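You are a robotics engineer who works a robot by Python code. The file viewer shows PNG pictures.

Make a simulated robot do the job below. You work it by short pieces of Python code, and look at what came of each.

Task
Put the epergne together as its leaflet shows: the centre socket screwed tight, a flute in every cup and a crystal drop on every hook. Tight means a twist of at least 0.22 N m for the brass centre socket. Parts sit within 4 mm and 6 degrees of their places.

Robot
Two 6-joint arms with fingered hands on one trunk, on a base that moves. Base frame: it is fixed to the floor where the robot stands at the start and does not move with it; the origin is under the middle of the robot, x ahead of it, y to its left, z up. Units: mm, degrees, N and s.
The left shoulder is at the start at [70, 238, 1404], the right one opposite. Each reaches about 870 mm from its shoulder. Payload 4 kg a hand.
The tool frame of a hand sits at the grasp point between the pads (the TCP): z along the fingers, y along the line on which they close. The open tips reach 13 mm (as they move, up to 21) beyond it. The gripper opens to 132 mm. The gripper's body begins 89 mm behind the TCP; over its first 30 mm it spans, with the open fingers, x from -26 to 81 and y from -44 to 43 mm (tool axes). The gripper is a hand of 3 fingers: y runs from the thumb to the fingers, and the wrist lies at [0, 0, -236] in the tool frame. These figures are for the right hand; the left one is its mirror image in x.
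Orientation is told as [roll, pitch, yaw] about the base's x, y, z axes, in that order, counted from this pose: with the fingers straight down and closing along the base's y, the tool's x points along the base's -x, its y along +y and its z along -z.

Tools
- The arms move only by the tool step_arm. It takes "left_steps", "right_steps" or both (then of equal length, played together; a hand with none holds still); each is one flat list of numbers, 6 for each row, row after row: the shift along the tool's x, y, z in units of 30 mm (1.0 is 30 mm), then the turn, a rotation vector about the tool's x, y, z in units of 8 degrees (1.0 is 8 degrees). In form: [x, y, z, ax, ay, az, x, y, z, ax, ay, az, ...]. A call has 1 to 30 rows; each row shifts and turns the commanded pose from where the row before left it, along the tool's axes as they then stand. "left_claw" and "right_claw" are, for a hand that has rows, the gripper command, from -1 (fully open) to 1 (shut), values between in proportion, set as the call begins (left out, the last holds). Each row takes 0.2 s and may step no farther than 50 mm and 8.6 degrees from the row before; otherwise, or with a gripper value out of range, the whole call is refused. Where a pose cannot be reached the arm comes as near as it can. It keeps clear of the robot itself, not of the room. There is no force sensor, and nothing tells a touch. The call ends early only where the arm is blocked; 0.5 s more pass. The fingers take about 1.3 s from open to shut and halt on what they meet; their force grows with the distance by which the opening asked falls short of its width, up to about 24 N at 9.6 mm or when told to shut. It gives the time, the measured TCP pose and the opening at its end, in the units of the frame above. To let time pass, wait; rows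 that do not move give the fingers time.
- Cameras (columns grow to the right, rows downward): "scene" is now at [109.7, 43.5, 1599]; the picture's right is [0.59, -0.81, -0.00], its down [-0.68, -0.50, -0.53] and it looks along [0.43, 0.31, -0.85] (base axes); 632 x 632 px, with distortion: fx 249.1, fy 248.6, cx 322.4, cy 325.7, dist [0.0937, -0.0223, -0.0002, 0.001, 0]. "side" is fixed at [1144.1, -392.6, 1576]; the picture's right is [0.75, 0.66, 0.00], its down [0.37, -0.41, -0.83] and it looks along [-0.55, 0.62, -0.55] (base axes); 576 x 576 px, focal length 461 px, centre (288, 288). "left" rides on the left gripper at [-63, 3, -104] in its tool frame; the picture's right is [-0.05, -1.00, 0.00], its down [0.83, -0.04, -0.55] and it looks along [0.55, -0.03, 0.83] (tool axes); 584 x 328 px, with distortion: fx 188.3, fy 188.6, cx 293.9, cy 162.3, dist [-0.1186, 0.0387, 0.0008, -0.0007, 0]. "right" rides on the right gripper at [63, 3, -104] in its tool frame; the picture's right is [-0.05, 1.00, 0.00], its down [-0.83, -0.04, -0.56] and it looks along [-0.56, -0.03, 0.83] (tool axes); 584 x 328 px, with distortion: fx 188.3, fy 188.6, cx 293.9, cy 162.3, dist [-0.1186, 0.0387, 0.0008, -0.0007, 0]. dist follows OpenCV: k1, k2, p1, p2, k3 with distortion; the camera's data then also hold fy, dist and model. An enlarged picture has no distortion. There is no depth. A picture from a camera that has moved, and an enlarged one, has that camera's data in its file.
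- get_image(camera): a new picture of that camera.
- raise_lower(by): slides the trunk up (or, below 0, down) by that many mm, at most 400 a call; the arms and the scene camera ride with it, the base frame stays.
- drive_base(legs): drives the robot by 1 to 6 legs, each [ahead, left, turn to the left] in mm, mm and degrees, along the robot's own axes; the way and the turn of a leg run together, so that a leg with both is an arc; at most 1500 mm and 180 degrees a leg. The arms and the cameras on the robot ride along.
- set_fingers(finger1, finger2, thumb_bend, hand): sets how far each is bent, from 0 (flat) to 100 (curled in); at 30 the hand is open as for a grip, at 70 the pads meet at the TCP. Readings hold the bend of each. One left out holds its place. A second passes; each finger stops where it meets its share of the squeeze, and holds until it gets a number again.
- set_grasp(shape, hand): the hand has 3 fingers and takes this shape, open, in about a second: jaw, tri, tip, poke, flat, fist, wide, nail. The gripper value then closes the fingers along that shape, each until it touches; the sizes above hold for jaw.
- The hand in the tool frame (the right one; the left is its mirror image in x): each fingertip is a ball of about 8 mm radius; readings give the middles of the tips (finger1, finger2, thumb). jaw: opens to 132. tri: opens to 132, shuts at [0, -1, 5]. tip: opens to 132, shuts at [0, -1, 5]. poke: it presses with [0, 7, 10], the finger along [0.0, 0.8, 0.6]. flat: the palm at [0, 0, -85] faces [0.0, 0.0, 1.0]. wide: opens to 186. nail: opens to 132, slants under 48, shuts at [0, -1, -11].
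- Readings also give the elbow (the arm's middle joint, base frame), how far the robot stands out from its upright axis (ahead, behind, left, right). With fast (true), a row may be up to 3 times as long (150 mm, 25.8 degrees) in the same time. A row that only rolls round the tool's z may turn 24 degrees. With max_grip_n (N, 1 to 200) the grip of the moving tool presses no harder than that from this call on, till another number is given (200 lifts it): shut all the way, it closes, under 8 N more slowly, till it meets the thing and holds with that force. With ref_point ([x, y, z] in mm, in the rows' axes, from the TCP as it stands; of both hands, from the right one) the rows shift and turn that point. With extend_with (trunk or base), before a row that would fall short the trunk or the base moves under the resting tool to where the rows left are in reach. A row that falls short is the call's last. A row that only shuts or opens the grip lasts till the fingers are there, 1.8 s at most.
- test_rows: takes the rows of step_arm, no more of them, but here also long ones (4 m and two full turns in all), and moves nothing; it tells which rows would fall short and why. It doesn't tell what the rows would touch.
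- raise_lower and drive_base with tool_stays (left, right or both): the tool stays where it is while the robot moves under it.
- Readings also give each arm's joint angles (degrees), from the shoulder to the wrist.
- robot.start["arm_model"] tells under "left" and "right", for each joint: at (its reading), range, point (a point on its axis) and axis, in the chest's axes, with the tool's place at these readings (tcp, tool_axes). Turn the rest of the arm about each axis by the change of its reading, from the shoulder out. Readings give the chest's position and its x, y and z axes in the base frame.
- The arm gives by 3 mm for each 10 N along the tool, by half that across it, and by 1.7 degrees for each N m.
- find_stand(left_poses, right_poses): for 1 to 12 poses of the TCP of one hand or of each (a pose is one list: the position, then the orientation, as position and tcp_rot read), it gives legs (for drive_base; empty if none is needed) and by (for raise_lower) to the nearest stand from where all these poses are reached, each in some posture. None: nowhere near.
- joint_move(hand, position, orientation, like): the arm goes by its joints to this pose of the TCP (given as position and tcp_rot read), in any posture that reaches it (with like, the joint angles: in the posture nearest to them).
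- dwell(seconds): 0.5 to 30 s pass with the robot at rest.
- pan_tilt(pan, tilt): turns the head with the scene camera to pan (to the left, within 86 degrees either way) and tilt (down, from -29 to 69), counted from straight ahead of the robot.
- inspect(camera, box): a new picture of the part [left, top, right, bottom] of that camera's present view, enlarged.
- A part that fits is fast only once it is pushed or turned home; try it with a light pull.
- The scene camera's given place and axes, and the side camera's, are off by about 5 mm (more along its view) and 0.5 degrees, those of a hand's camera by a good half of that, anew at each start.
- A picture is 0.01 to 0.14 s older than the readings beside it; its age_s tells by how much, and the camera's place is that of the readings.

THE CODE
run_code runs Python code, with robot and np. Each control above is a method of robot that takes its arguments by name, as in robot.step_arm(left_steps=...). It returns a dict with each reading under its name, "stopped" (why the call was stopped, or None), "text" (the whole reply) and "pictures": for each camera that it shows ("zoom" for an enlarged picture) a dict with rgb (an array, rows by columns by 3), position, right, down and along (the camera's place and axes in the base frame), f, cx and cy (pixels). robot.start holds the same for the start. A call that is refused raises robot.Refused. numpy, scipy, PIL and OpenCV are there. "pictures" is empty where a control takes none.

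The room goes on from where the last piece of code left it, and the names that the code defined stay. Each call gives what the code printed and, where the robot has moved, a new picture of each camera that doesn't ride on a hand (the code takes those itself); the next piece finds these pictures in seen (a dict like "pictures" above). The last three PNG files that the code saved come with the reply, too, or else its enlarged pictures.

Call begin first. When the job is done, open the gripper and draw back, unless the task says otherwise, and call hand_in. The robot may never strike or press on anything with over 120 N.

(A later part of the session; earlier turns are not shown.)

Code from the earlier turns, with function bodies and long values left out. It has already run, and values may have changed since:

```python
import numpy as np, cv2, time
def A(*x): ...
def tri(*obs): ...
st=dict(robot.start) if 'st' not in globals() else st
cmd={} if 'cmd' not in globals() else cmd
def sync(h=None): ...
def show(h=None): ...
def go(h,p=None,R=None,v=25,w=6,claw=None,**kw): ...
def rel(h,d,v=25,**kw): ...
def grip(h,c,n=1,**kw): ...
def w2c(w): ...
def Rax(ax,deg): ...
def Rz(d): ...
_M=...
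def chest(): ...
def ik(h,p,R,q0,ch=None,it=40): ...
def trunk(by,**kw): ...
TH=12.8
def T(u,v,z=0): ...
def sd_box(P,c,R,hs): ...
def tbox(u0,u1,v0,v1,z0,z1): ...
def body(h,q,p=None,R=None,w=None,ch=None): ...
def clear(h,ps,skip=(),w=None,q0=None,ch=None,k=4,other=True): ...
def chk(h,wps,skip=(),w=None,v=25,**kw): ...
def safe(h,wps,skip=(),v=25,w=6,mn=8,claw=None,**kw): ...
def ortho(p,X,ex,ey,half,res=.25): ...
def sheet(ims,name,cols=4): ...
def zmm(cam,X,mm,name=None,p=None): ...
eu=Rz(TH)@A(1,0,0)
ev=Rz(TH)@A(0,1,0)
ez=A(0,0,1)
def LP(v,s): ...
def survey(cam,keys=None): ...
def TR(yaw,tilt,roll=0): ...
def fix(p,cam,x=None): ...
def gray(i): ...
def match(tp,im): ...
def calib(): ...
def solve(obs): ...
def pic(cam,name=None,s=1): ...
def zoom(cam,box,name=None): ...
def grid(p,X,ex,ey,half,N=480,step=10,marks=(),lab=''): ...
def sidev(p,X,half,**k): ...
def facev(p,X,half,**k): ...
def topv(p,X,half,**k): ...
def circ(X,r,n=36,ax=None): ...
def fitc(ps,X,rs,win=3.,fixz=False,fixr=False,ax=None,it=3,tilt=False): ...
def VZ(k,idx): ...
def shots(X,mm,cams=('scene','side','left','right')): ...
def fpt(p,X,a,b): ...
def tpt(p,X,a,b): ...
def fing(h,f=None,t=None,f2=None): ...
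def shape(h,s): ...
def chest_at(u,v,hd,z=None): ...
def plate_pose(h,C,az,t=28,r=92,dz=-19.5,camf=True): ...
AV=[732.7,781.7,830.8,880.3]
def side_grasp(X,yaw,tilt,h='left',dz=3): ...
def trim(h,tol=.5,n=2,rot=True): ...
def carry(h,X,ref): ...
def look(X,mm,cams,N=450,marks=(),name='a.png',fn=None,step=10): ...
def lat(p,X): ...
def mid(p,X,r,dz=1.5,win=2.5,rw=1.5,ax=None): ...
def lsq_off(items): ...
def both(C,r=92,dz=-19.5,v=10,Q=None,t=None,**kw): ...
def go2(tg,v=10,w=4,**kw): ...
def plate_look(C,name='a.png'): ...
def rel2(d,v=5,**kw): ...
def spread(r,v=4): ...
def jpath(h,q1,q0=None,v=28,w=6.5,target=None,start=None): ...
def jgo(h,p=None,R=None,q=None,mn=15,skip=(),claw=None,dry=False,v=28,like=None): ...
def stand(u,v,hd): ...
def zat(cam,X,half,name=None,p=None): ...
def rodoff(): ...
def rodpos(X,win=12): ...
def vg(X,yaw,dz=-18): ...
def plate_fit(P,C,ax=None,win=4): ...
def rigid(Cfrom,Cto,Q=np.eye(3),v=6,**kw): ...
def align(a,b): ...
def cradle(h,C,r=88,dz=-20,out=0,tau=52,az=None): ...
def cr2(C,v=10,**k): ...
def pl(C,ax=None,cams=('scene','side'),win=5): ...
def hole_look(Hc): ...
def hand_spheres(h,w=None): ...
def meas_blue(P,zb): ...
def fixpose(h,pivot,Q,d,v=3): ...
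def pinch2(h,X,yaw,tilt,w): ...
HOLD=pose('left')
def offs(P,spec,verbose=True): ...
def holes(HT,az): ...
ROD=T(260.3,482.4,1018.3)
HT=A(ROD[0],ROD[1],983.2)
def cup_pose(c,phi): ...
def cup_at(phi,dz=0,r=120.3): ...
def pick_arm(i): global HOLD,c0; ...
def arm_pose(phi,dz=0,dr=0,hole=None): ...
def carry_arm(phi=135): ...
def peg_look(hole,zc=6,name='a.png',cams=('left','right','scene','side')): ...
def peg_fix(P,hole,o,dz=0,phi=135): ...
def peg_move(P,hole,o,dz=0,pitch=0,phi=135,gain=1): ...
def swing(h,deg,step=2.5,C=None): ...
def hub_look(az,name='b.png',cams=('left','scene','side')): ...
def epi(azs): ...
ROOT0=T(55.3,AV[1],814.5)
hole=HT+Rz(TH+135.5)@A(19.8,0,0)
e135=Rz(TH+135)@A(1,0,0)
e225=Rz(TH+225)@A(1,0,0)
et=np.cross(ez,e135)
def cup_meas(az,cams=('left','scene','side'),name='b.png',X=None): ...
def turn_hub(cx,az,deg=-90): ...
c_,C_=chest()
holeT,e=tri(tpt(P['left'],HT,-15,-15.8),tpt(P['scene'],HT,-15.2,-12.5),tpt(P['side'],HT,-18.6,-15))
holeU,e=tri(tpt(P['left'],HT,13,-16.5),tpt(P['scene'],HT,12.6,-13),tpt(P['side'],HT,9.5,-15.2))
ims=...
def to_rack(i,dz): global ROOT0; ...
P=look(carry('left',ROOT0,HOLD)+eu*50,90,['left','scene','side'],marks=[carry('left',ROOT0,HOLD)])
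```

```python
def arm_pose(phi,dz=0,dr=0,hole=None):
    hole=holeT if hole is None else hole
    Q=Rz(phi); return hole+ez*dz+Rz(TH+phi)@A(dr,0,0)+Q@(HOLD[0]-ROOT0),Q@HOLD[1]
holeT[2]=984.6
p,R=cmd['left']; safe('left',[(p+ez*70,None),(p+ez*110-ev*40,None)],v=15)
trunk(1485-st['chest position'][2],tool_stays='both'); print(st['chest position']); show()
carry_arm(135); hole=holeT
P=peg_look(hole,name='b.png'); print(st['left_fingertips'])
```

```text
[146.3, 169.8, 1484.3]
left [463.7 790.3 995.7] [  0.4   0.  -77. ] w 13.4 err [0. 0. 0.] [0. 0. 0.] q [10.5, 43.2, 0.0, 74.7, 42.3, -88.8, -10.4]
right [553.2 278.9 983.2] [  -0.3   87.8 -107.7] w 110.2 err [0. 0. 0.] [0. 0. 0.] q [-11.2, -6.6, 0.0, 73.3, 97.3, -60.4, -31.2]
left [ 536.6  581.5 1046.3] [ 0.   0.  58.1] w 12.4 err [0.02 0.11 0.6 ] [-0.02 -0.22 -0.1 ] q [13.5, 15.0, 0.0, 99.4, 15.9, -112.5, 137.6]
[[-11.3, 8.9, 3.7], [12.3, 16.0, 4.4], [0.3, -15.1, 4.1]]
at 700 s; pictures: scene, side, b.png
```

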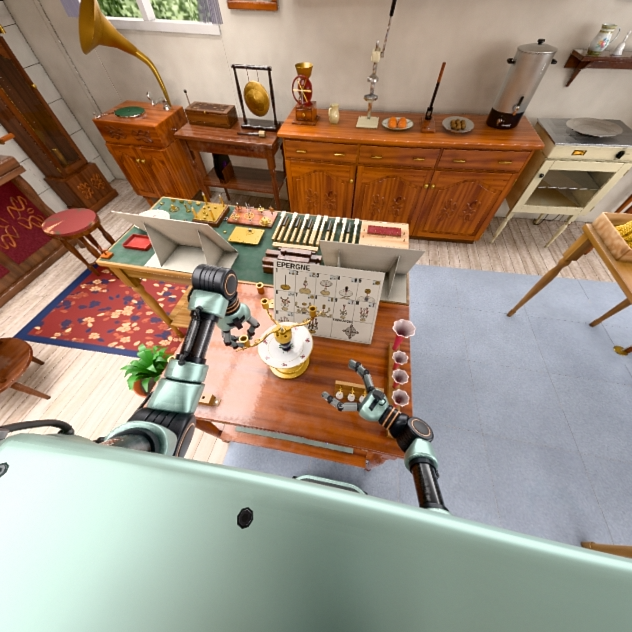

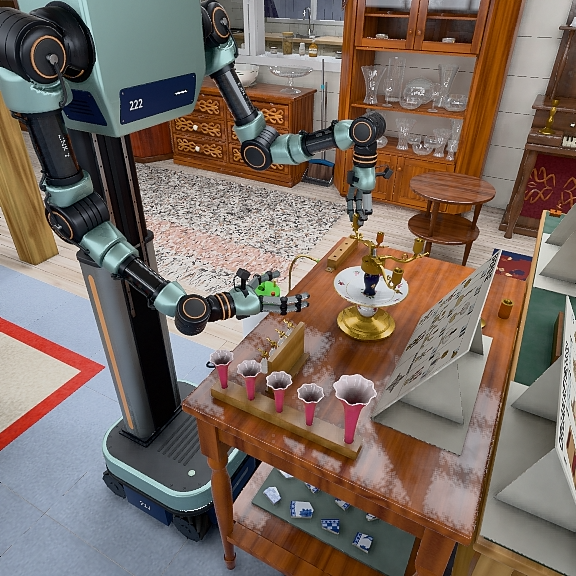

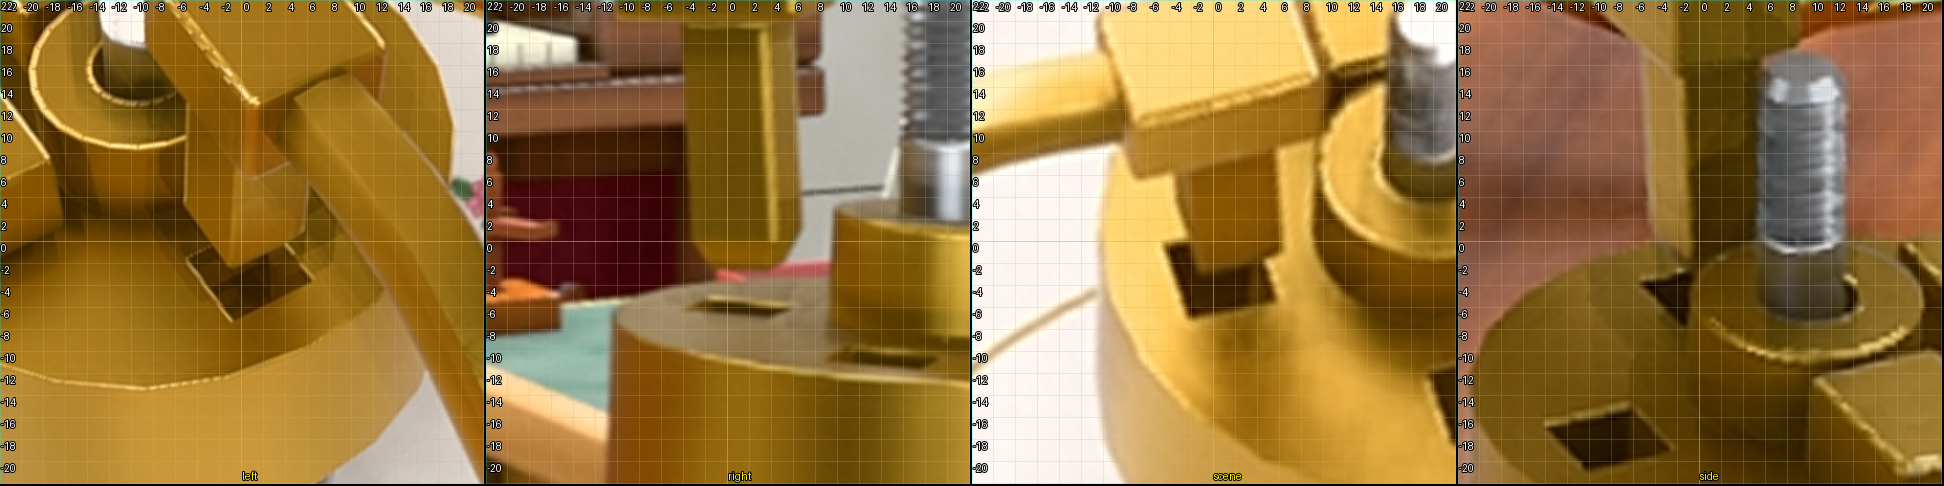

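```python
L=np.radians(3.0)*e135+np.radians(2.3)*e225
Q=align(ez+L,ez)
d,e=lsq_off([(lat(P[c],hole),v_) for c,v_ in {'left':-0.1,'right':0.5,'scene':1.0,'side':0.5}.items()]); print(d,e)
fixpose('left',hole+ez*4,Q,-d-ez*1,v=2); show('left')
P=peg_look(hole,name='b.png')
```

```text
[ 0.59 -0.59  0.  ] [-0.16  0.22 -0.16 -0.28]
Traceback (most recent call last):
  File "code135", line 4, in <module>
    fixpose('left',hole+ez*4,Q,-d-ez*1,v=2); show('left')
    ~~~~~~~^^^^^^^^^^^^^^^^^^^^^^^^^^^^^^^^
  File "code89", line 3, in fixpose
    p,R=cmd[h]; return go(h,np.array(pivot)+np.array(d)+Q@(p-pivot),Q@R,v=v,w=2)
                       ~~^^^^^^^^^^^^^^^^^^^^^^^^^^^^^^^^^^^^^^^^^^^^^^^^^^^^^^^
RuntimeError: left path not reachable by my model (array([  17.25,   13.17,    0.  ,   94.67,   13.01, -115.  ,  136.02]), np.float64(4.0), np.float64(0.0), np.float64(1.4))
at 700 s; pictures: none, as the robot has not moved
```

```python
tg=cmd['left']; trunk(9,tool_stays='both'); print(st['chest position']); show('left')
p,R=tg; piv=hole+ez*4
go('left',piv-d-ez*1+Q@(p-piv),Q@R,v=2,w=2); show('left')
P=peg_look(hole,name='b.png')
```

```text
[145.9, 168.8, 1493.0]
left [ 535.   581.8 1044.4] [ 0.   0.  58.1] w 12.4 err [0. 0. 0.] [0. 0. 0.] q [12.9, 14.8, 0.0, 98.1, 15.5, -110.8, 137.2]
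left [ 541.6  582.8 1051.2] [ 3.2  2.1 58.6] w 13.0 err [1.7  0.46 1.61] [ 0.23 -0.16  0.34] q [16.9, 13.2, 0.0, 94.1, 12.8, -114.5, 136.1]
at 702 s; pictures: scene, side, b.png
```

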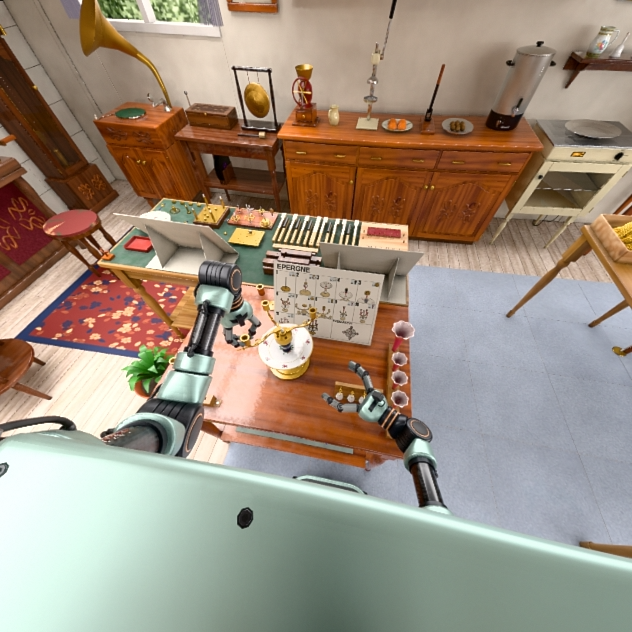

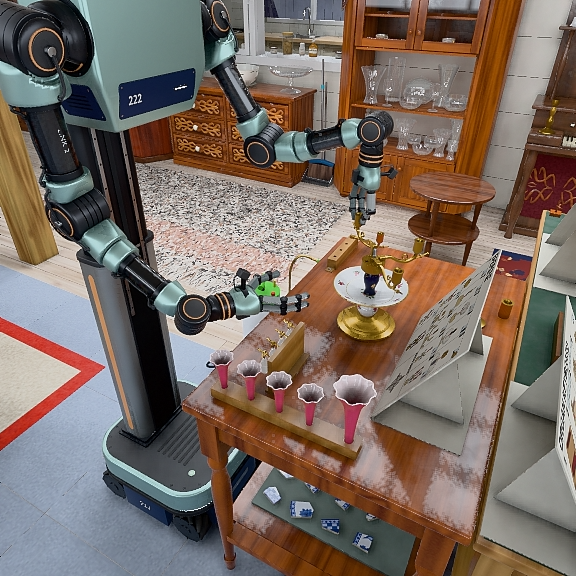

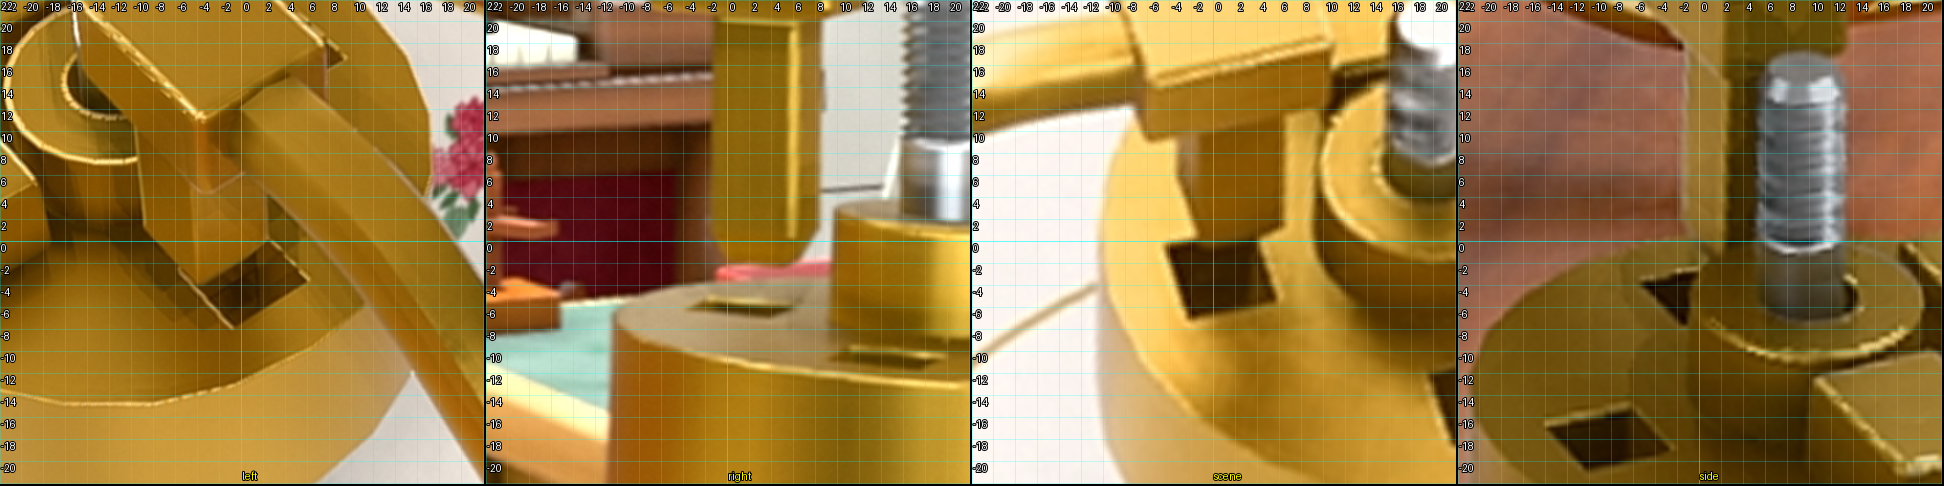

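```python
peg_move(P,hole,{'left':-3.3,'right':2.3,'scene':1.3,'side':3.3},dz=-3,gain=.95)
P=peg_look(hole,name='b.png')
```

```text
peg-hole radial -1.89 tang -2.62 res [ 0.07  0.3  -0.2  -0.1 ]
left [ 537.6  581.4 1048.9] [ 3.2  2.1 58.6] w 13.1 err [0.54 0.2  2.31] [ 0.23 -0.16  0.34] q [16.2, 13.2, 0.0, 94.5, 12.9, -114.2, 136.2]
at 703 s; pictures: scene, side, b.png
```

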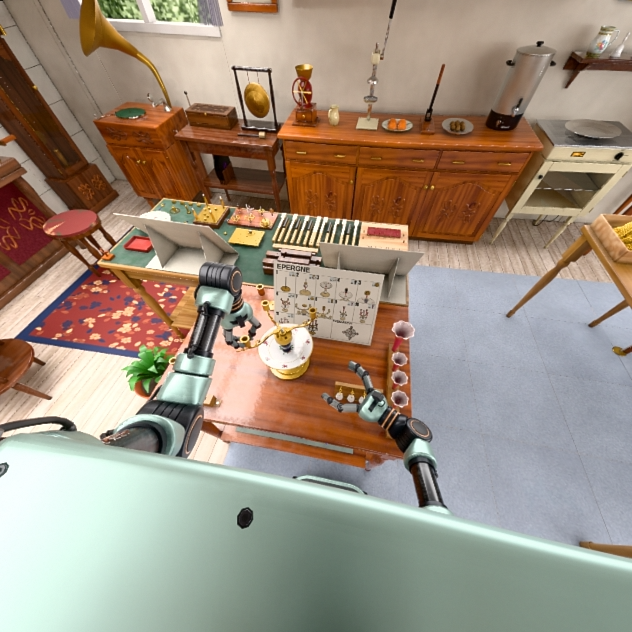

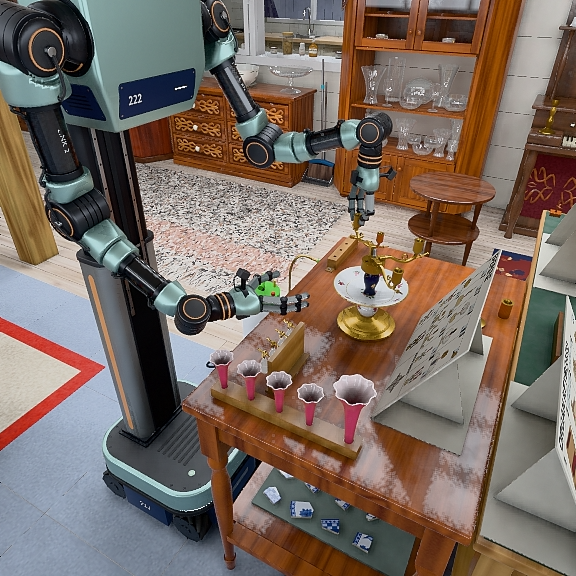

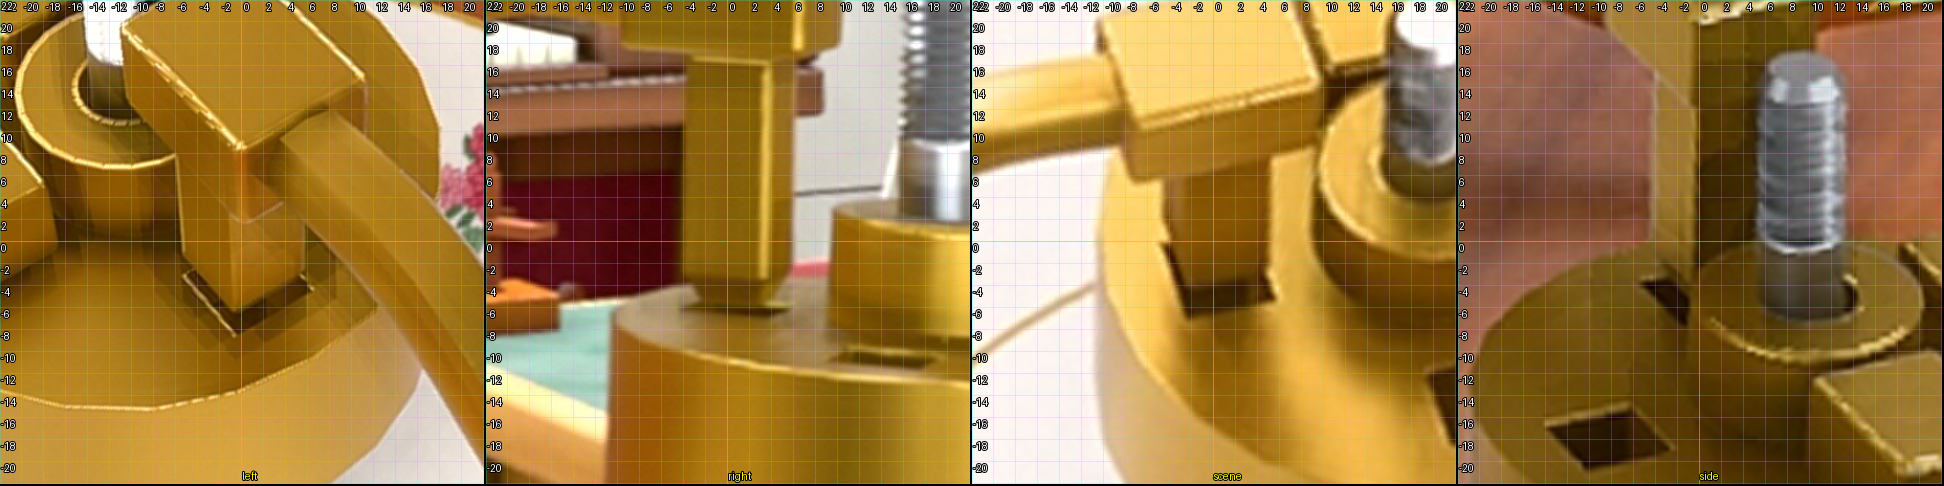

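```python
peg_move(P,hole,{'left':-.2,'right':-.5,'scene':-.4,'side':.2},dz=-13,gain=.7)
P=peg_look(hole,name='b.png')
```

```text
peg-hole radial 0.44 tang -0.43 res [ 0.1   0.21 -0.14 -0.02]
left [ 538.3  581.2 1034.8] [ 3.2  2.1 58.6] w 13.1 err [1.14 0.42 1.21] [ 0.23 -0.16  0.34] q [15.5, 12.7, 0.0, 93.1, 12.2, -112.1, 135.9]
at 705 s; pictures: scene, side, b.png
```

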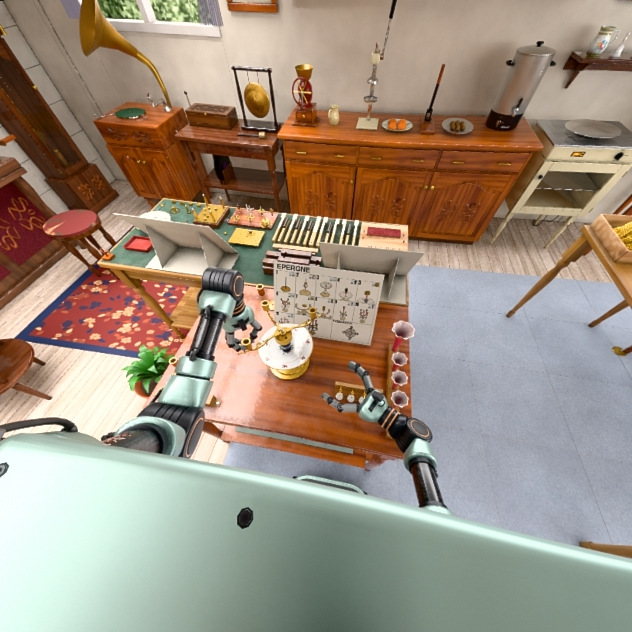

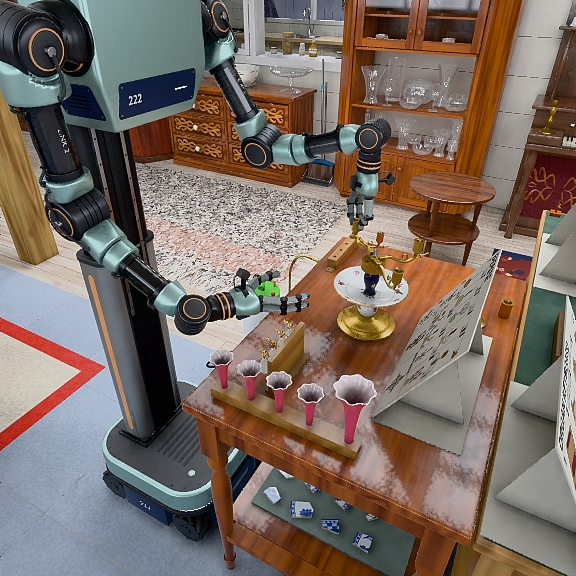

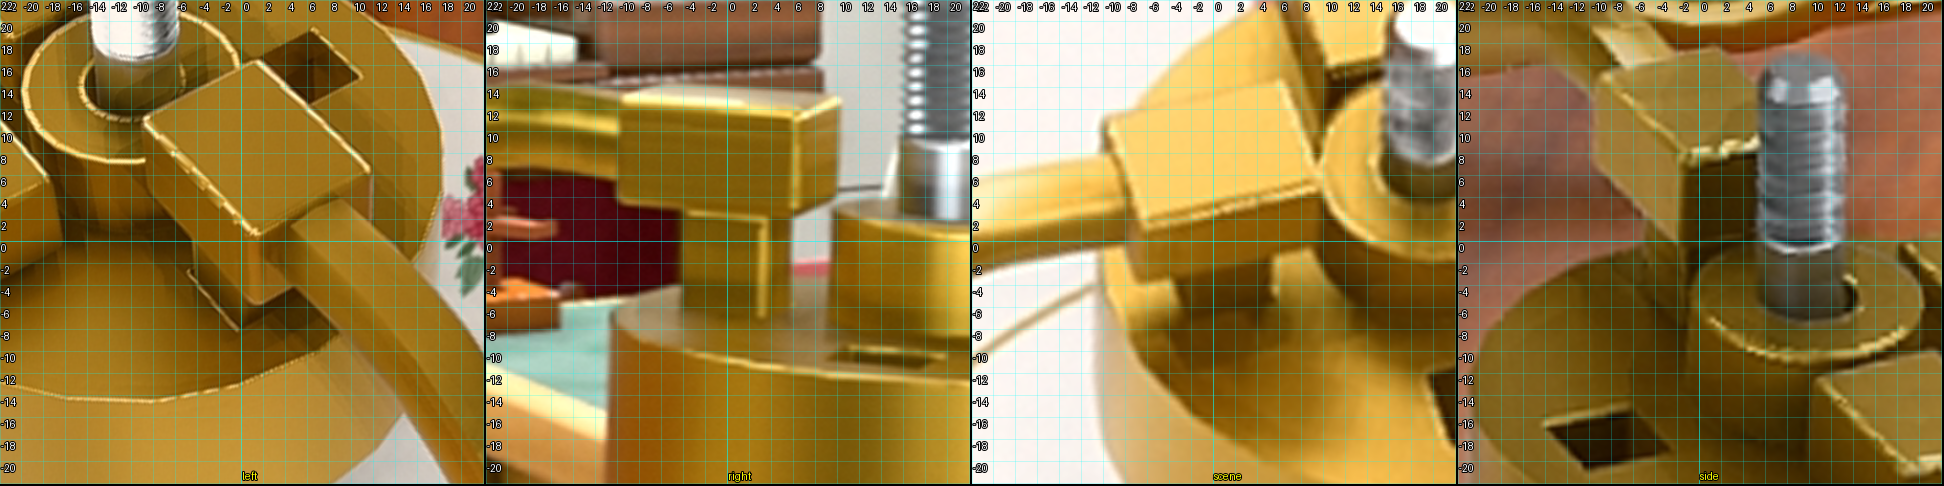

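```python
fixpose('left',cmd['left'][0],Rax(et,-1.0),A(0,0,-10),v=1.5); show('left')
P=peg_look(hole,name='b.png')
```

```text
left [ 539.8  580.8 1025.9] [ 3.8  2.2 58.6] w 13.1 err [2.64 0.02 2.31] [-0.08 -0.44  0.31] q [15.6, 11.9, 0.0, 91.2, 10.7, -110.9, 135.3]
at 707 s; pictures: scene, side, b.png
```

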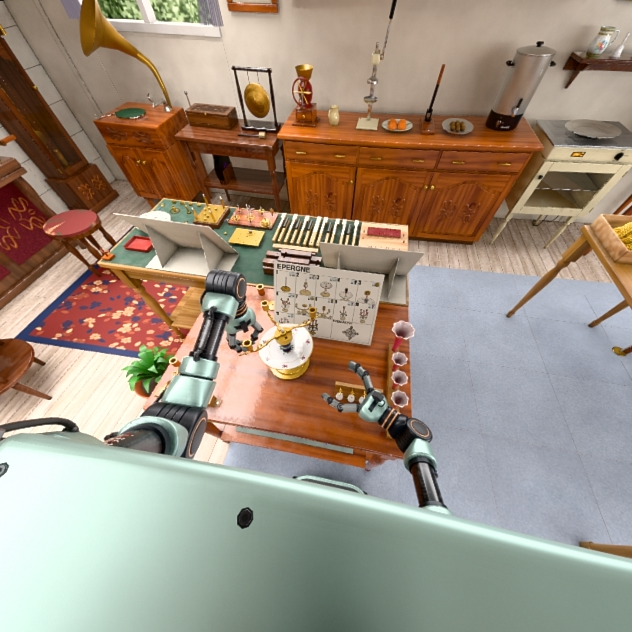

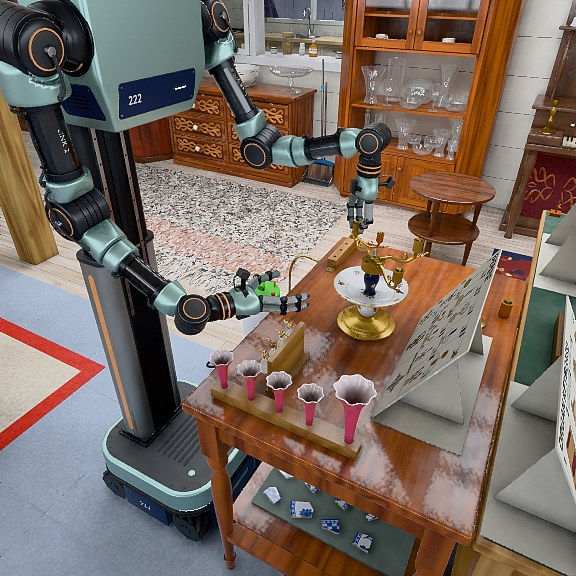

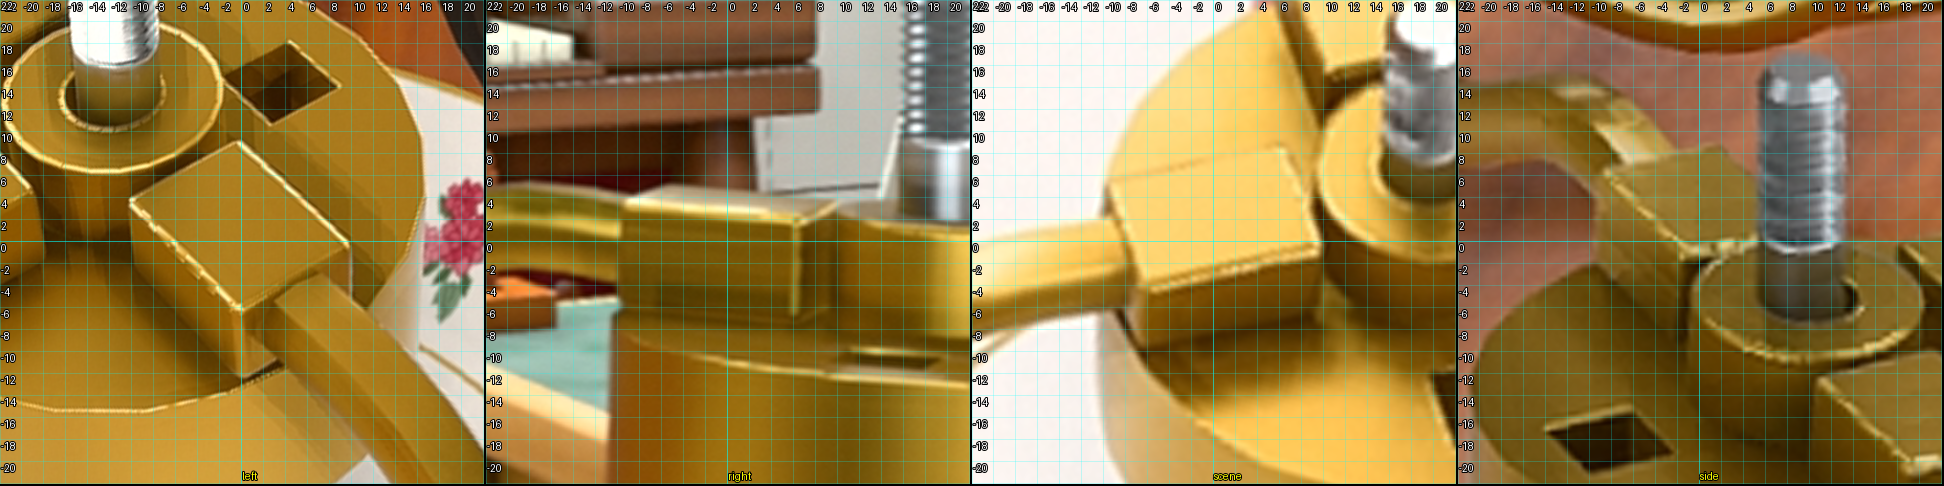

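```python
rel('left',[0,0,-3],v=1.5); sync('left'); grip('left',w2c(44),n=3); show('left')
p,R=cup_pose(cup_at(134,0,121.5),134); go('left',p,R,v=2,w=2); trim('left',n=1); show('left')
def cup_meas(az,cams=('left','scene','side'),name='b.png',X=None,dz=0):
    X=cup_at(az,dz,121.5) if X is None else X; P={c:zmm(c,X,28) for c in cams}; P={c:p for c,p in P.items() if p}
    er=Rz(TH+az)@A(1,0,0); et_=np.cross(ez,er); best=None
    for t in (-6,-3,0,3,6):
        for z in (-2,2):
            try: f=fitc(list(P.values()),X+et_*t+ez*z,[13.4,9.3],2.5,it=4)
            except Exception: continue
            if best is None or f[2]>best[2]: best=f
    f=best; d=f[0]-A(ROD[0],ROD[1],0); a=(np.degrees(np.arctan2(d[1],d[0]))-TH)%360
    print('cup r',np.hypot(*d[:2]).round(1),'az',a.round(1),'z',d[2].round(1),f[1:])
    if name: sheet([facev(p,X,25,N=400,step=5,lab=c,marks=[circ(f[0],f[1][0]),circ(f[0],f[1][1])]) for c,p in P.items()],name,4)
    return f[0],a
cx,az=cup_meas(134)
```

```text
left [ 537.7  581.3 1022.6] [ 3.8  2.2 58.6] w 44.9 err [ 0.5  0.  -0.5] [-0.03  0.14 -0.  ] q [15.3, 12.0, 0.0, 91.0, 10.9, -110.4, 135.3]
left [ 535.2  580.5 1017.8] [ 0.1 -0.1 56.8] w 44.9 err [ 0.24 -0.01 -0.8 ] [0.14 0.03 0.  ] q [11.7, 13.6, 0.0, 94.9, 13.8, -106.3, 134.9]
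cup r 120.7 az 134.7 z 1030.1 (array([13.35,  9.23]), np.float64(0.58))
at 711 s; pictures: scene, side, b.png
```

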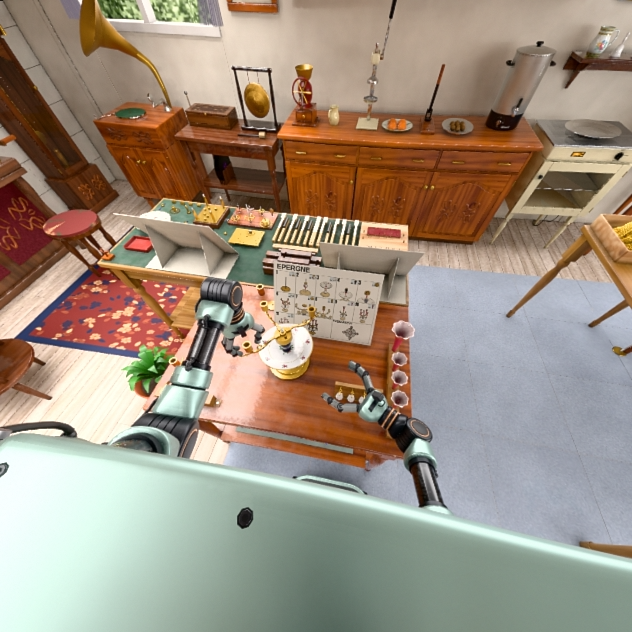

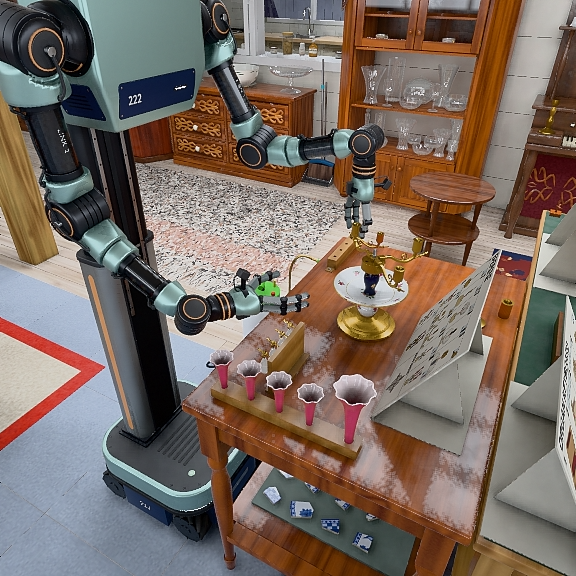

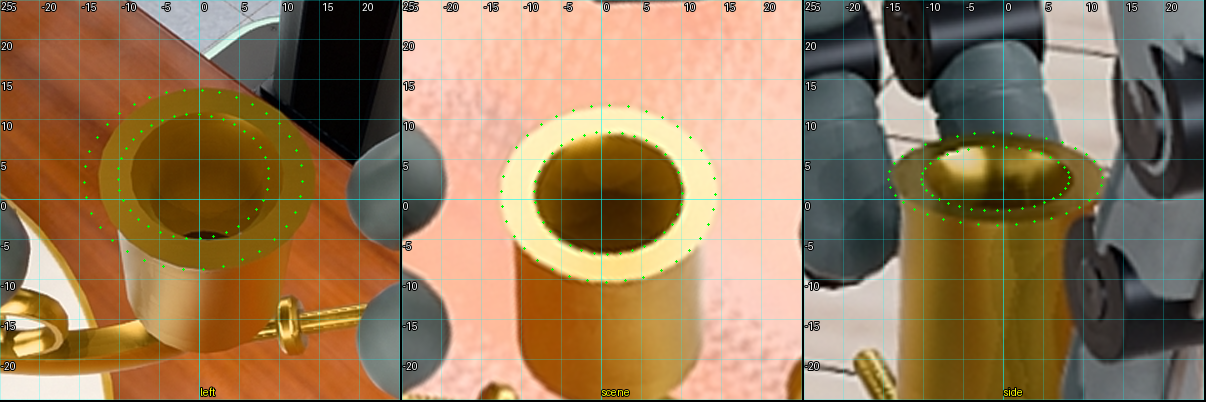

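```python
turn_hub(cx,az,-91.5)
epi([45,315,225])
P=hub_look(45)
```

```text
left [ 535.9  578.  1022. ] [ 0.  -0.1 57.4] w 16.2 err [ 1.07 -0.89 -0.12] [ 0.08 -0.05 -0.09] q [11.4, 13.3, 0.0, 96.1, 13.6, -107.1, 135.7]
[[-12.1, 16.9, 5.6], [12.0, 16.5, 5.0], [-0.2, -14.9, 4.7]]
left [ 699.6  611.7 1021.2] [  0.1  -0.2 -33.6] w 15.7 err [-1.76 -1.8  -0.92] [-0.03 -0.22  0.41] q [48.1, 6.8, 0.0, 39.2, 4.6, -87.3, 37.9]
left [ 701.5  611.1 1057.4] [  0.   -0.2 -33.6] w 43.2 err [ 1.9 -0.6  0.2] [-0.08  0.06 -0.  ] q [47.6, 7.1, 0.0, 46.6, 4.8, -94.2, 38.3]
at 726 s; pictures: scene, side, b.png
```

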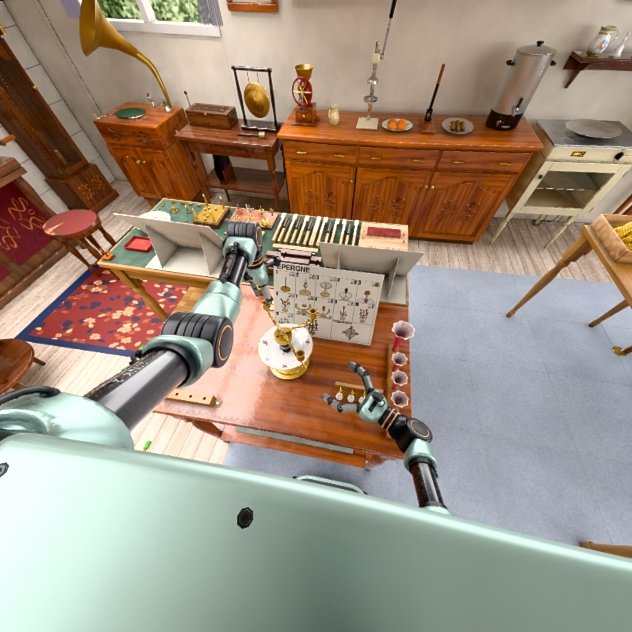

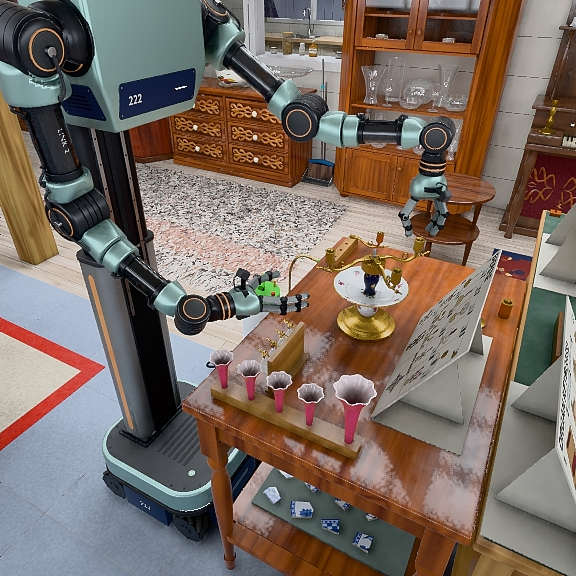

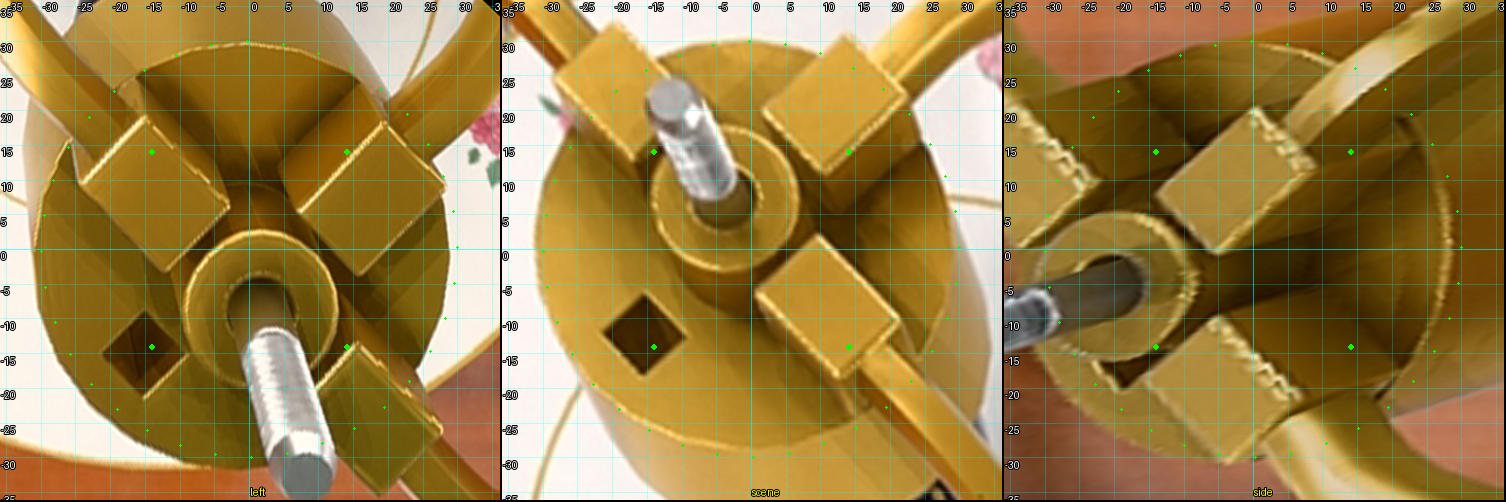

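```python
to_rack(3,-115)
pick_arm(3)
P=look(carry('left',ROOT0,HOLD)+eu*50,90,['left','scene','side'],marks=[carry('left',ROOT0,HOLD)])
```

```text
Traceback (most recent call last):
  File "code142", line 1, in <module>
    to_rack(3,-115)
    ~~~~~~~^^^^^^^^
  File "code133", line 4, in to_rack
    safe('left',[cup_pose(cup_at(60,40,200),45),(T(155.7,AV[i]-30,1000),R)],mn=10)
    ~~~~^^^^^^^^^^^^^^^^^^^^^^^^^^^^^^^^^^^^^^^^^^^^^^^^^^^^^^^^^^^^^^^^^^^^^^^^^^
RuntimeError: left path not reachable by my model (array([ 170.  ,   75.61,    0.  ,    2.  , -163.61,  -97.23,  172.  ]), np.float64(1218.4), np.float64(0.0), np.float64(180.3))
at 726 s; pictures: none, as the robot has not moved
```

```python
c0=T(155.7,AV[3],858.2); p,R=cup_pose(c0,0)
for wp in ([cup_pose(cup_at(60,40,200),45)],[cup_pose(cup_at(70,42,160),45)],[cup_pose(cup_at(70,42,160),45),(T(170,780,1040),R)],[cup_pose(cup_at(70,42,160),45),(T(170,780,1040),R),(T(155.7,830,1010),R)]):
    chk('left',wp)
```

```text
left q [ 66.  15.   0.  11.   6. -77.  30.] err 0.3 margin 8.8 jump 13.2 [('E0cup', (19, 'thtip', 1)), ('E0s', (53, 'thtip', 0)), ('E0h', (56, 'ftip', 0)), ('E0b', (66, 'thtip', 1))]
left q [ 42.  15.   0.  55.  12. -98.  36.] err 0.2 margin 17.3 jump 2.5 [('E0cup', (22, 'ftip', 0)), ('E0s', (52, 'thtip', 0)), ('E0h', (56, 'ftip', 0)), ('E0a', (67, 'thtip', 0))]
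left q [ 15.  43.   0.  76.  41. -94. -10.] err 0.2 margin 14.8 jump 5.3 [('E0cup', (22, 'ftip', 0)), ('E0s', (52, 'thtip', 0)), ('E0h', (56, 'ftip', 0)), ('E0a', (67, 'thtip', 0))]
left q [ 15.  45.   0.  65.  43. -87. -18.] err 0.2 margin 14.8 jump 5.3 [('E0cup', (22, 'ftip', 0)), ('E0s', (52, 'thtip', 0)), ('E0h', (56, 'ftip', 0)), ('E0a', (67, 'thtip', 0))]
at 726 s; pictures: none, as the robot has not moved
```

```python
safe('left',[cup_pose(cup_at(70,42,160),45),(T(170,780,1040),R),(T(155.7,830,1000),R)],mn=10)
trunk(-115,tool_stays='both'); print(st['chest position']); show()
ROOT0=T(55.3,AV[3],814.5)
pick_arm(3)
P=look(carry('left',ROOT0,HOLD)+eu*50,90,['left','scene','side'],marks=[carry('left',ROOT0,HOLD)])
```

```text
[146.3, 169.3, 1393.8]
left [ 457.8  831.1 1003.2] [ -0.3   0.5 -77.3] w 43.3 err [0. 0. 0.] [0. 0. 0.] q [15.3, 53.3, 0.0, 77.5, 50.8, -97.7, -10.6]
right [552.1 279.3 983.1] [  -1.7   87.7 -109.1] w 110.2 err [0. 0. 0.] [0. 0. 0.] q [-18.3, -9.3, 0.0, 97.0, 85.0, -60.8, -11.9]
cup seen off [-0.32 -0.27  0.  ] (array([13.68,  9.52]), np.float64(0.98))
left [443.7 880.5 849.3] [  0.1  -0.3 -77.5] w 14.8 err [ 1.07  1.22 -0.9 ] [-0.27 -0.16 -0.3 ] q [28.3, 41.0, 0.0, 36.1, 36.9, -75.0, -33.7]
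[[-12.6, 13.4, 5.2], [11.6, 12.1, 4.5], [0.2, -17.6, 3.4]]
left [442.8 879.3 857.2] [  0.1  -0.3 -77.5] w 13.7 err [ 0.17  0.02 -1.  ] [-0.27 -0.16 -0.3 ] q [26.8, 41.7, 0.0, 39.3, 37.8, -76.6, -32.5]
left [443.2 880.3 884. ] [  0.1  -0.3 -77.5] w 13.7 err [ 0.57  1.02 -1.2 ] [-0.27 -0.16 -0.3 ] q [23.4, 44.3, 0.0, 47.6, 40.6, -81.3, -29.0]
[[-12.6, 13.4, 5.2], [12.7, 10.4, 3.9], [-0.3, -16.8, 4.2]]
at 744 s; pictures: scene, side, a.png
```

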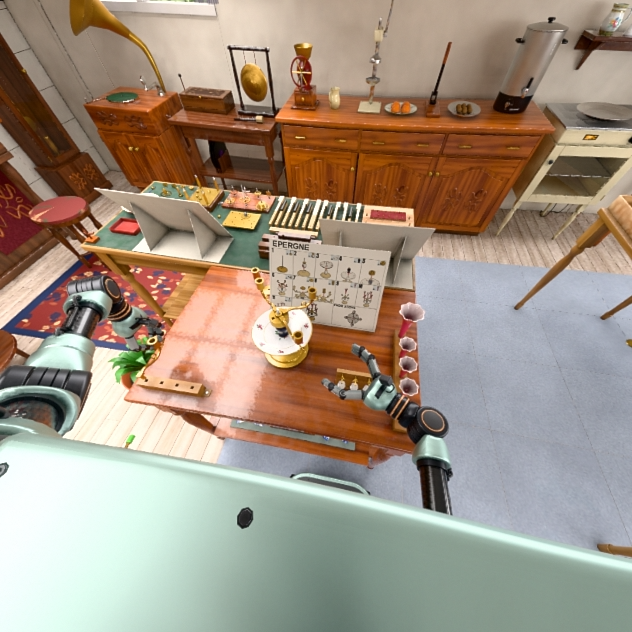

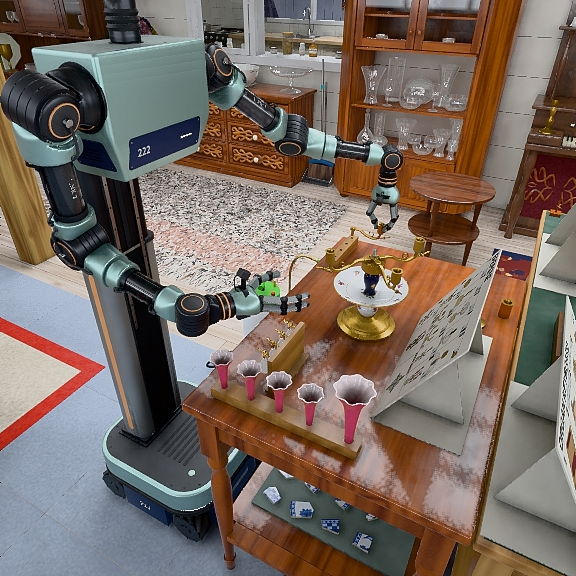

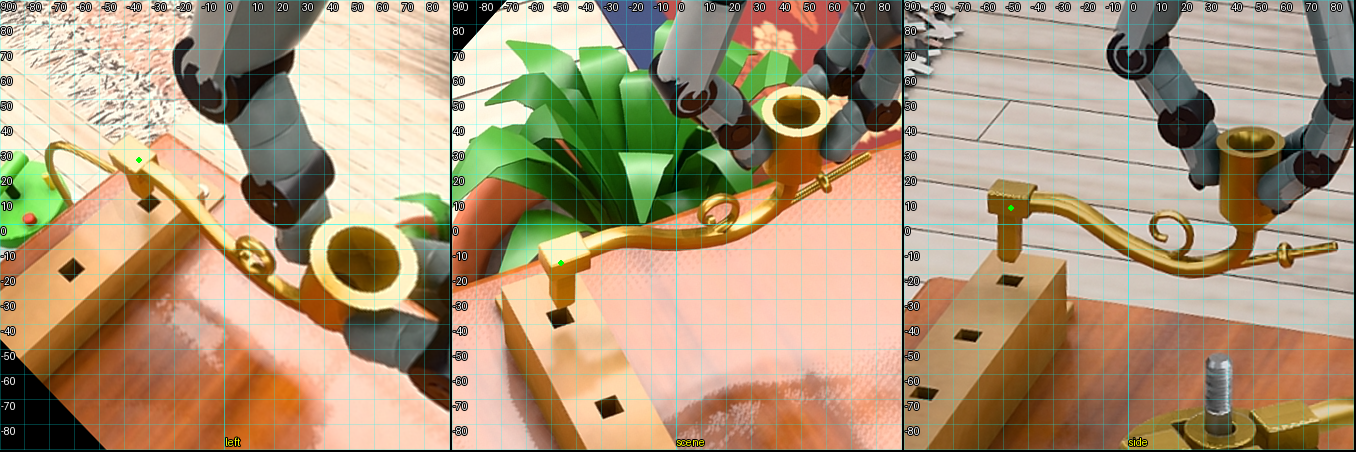

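```python
p,R=cmd['left']; safe('left',[(p+ez*70,None),(p+ez*110-ev*70,None)],v=15)
trunk(1494-st['chest position'][2],tool_stays='both'); print(st['chest position']); show()
holeT=holeT+ev*.3+eu*.2; holeT[2]=985.6; hole=holeT
carry_arm(134.5)
P=peg_look(hole,name='b.png'); print(st['left_fingertips'])
```

```text
[146.8, 169.1, 1494.7]
left [459.1 812.5 995.6] [  0.    0.1 -76.9] w 13.4 err [0. 0. 0.] [0. 0. 0.] q [13.1, 43.0, 0.0, 68.2, 41.5, -86.7, -14.7]
right [552.2 279.2 982.4] [  -0.9   87.7 -108.2] w 110.2 err [0. 0. 0.] [0. 0. 0.] q [-10.0, -6.3, 0.0, 70.0, 98.8, -60.7, -33.5]
left [ 534.6  580.  1045.5] [ 0.  -0.5 57.1] w 13.5 err [ 0.47  0.06 -1.9 ] [ 0.11 -0.19  0.1 ] q [12.2, 14.4, 0.0, 99.2, 14.7, -110.7, 136.3]
[[-12.6, 13.4, 5.2], [11.4, 8.5, 4.1], [-0.3, -16.8, 4.2]]
at 757 s; pictures: scene, side, b.png
```

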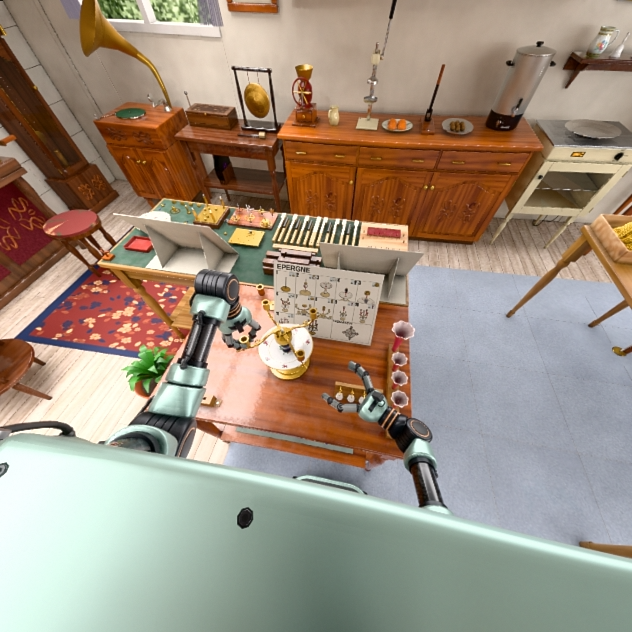

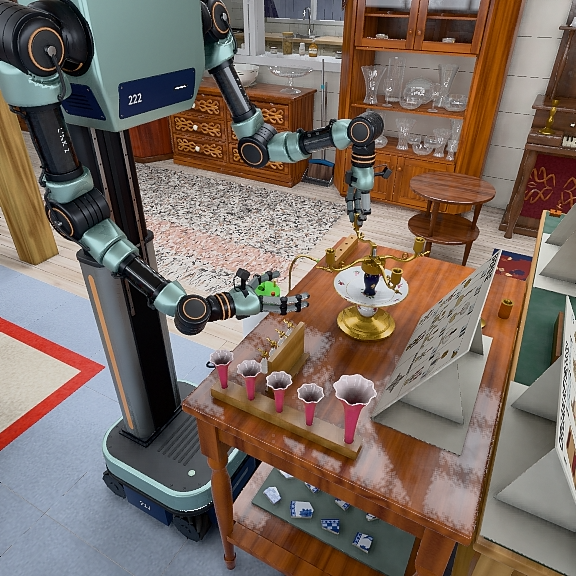

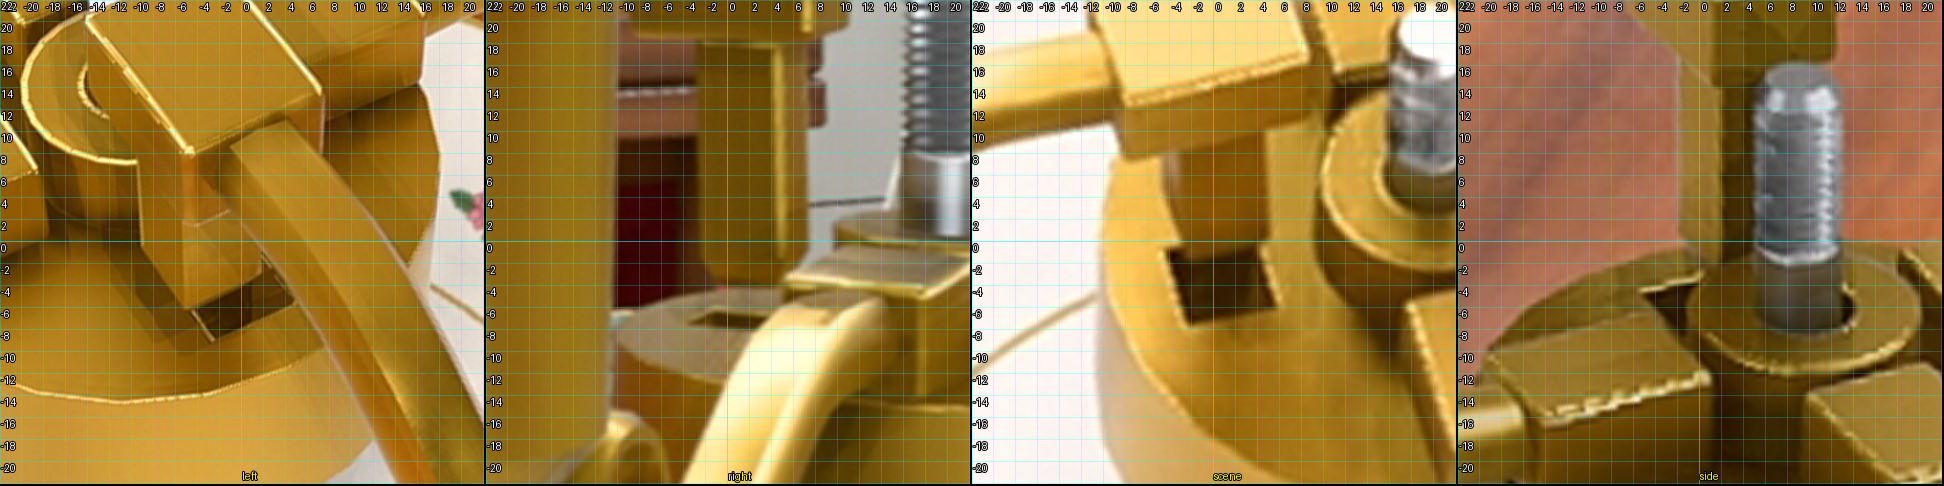

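```python
d,e=lsq_off([(lat(P[c],hole),v_) for c,v_ in {'left':-2.2,'right':1.1,'scene':-.2,'side':3.1}.items()]); print(d,e,d@e135,d@e225)
Q=align(ez+np.radians(2.4)*e135+np.radians(.4)*e225,ez)
a=np.degrees((d@e225)/100); p,R=cmd['left']; piv=hole+d+ez*3; Q=Rz(a*.6)@Q
go('left',piv-d*.9+Q@(p-piv)-ez*.5,Q@R,v=2,w=2); show('left')
P=peg_look(hole,name='b.png')
```

```text
[1.83 2.09 0.  ] [-0.39  0.16 -0.13 -0.47] -0.43940402579202087 -2.742717621574489
left [ 536.6  576.9 1049.4] [ 2.3  0.  56.2] w 13.5 err [ 0.9  -1.53 -1.65] [ 0.   -0.23  0.15] q [13.9, 12.5, 0.0, 98.0, 11.2, -113.3, 134.2]
at 759 s; pictures: scene, side, b.png
```

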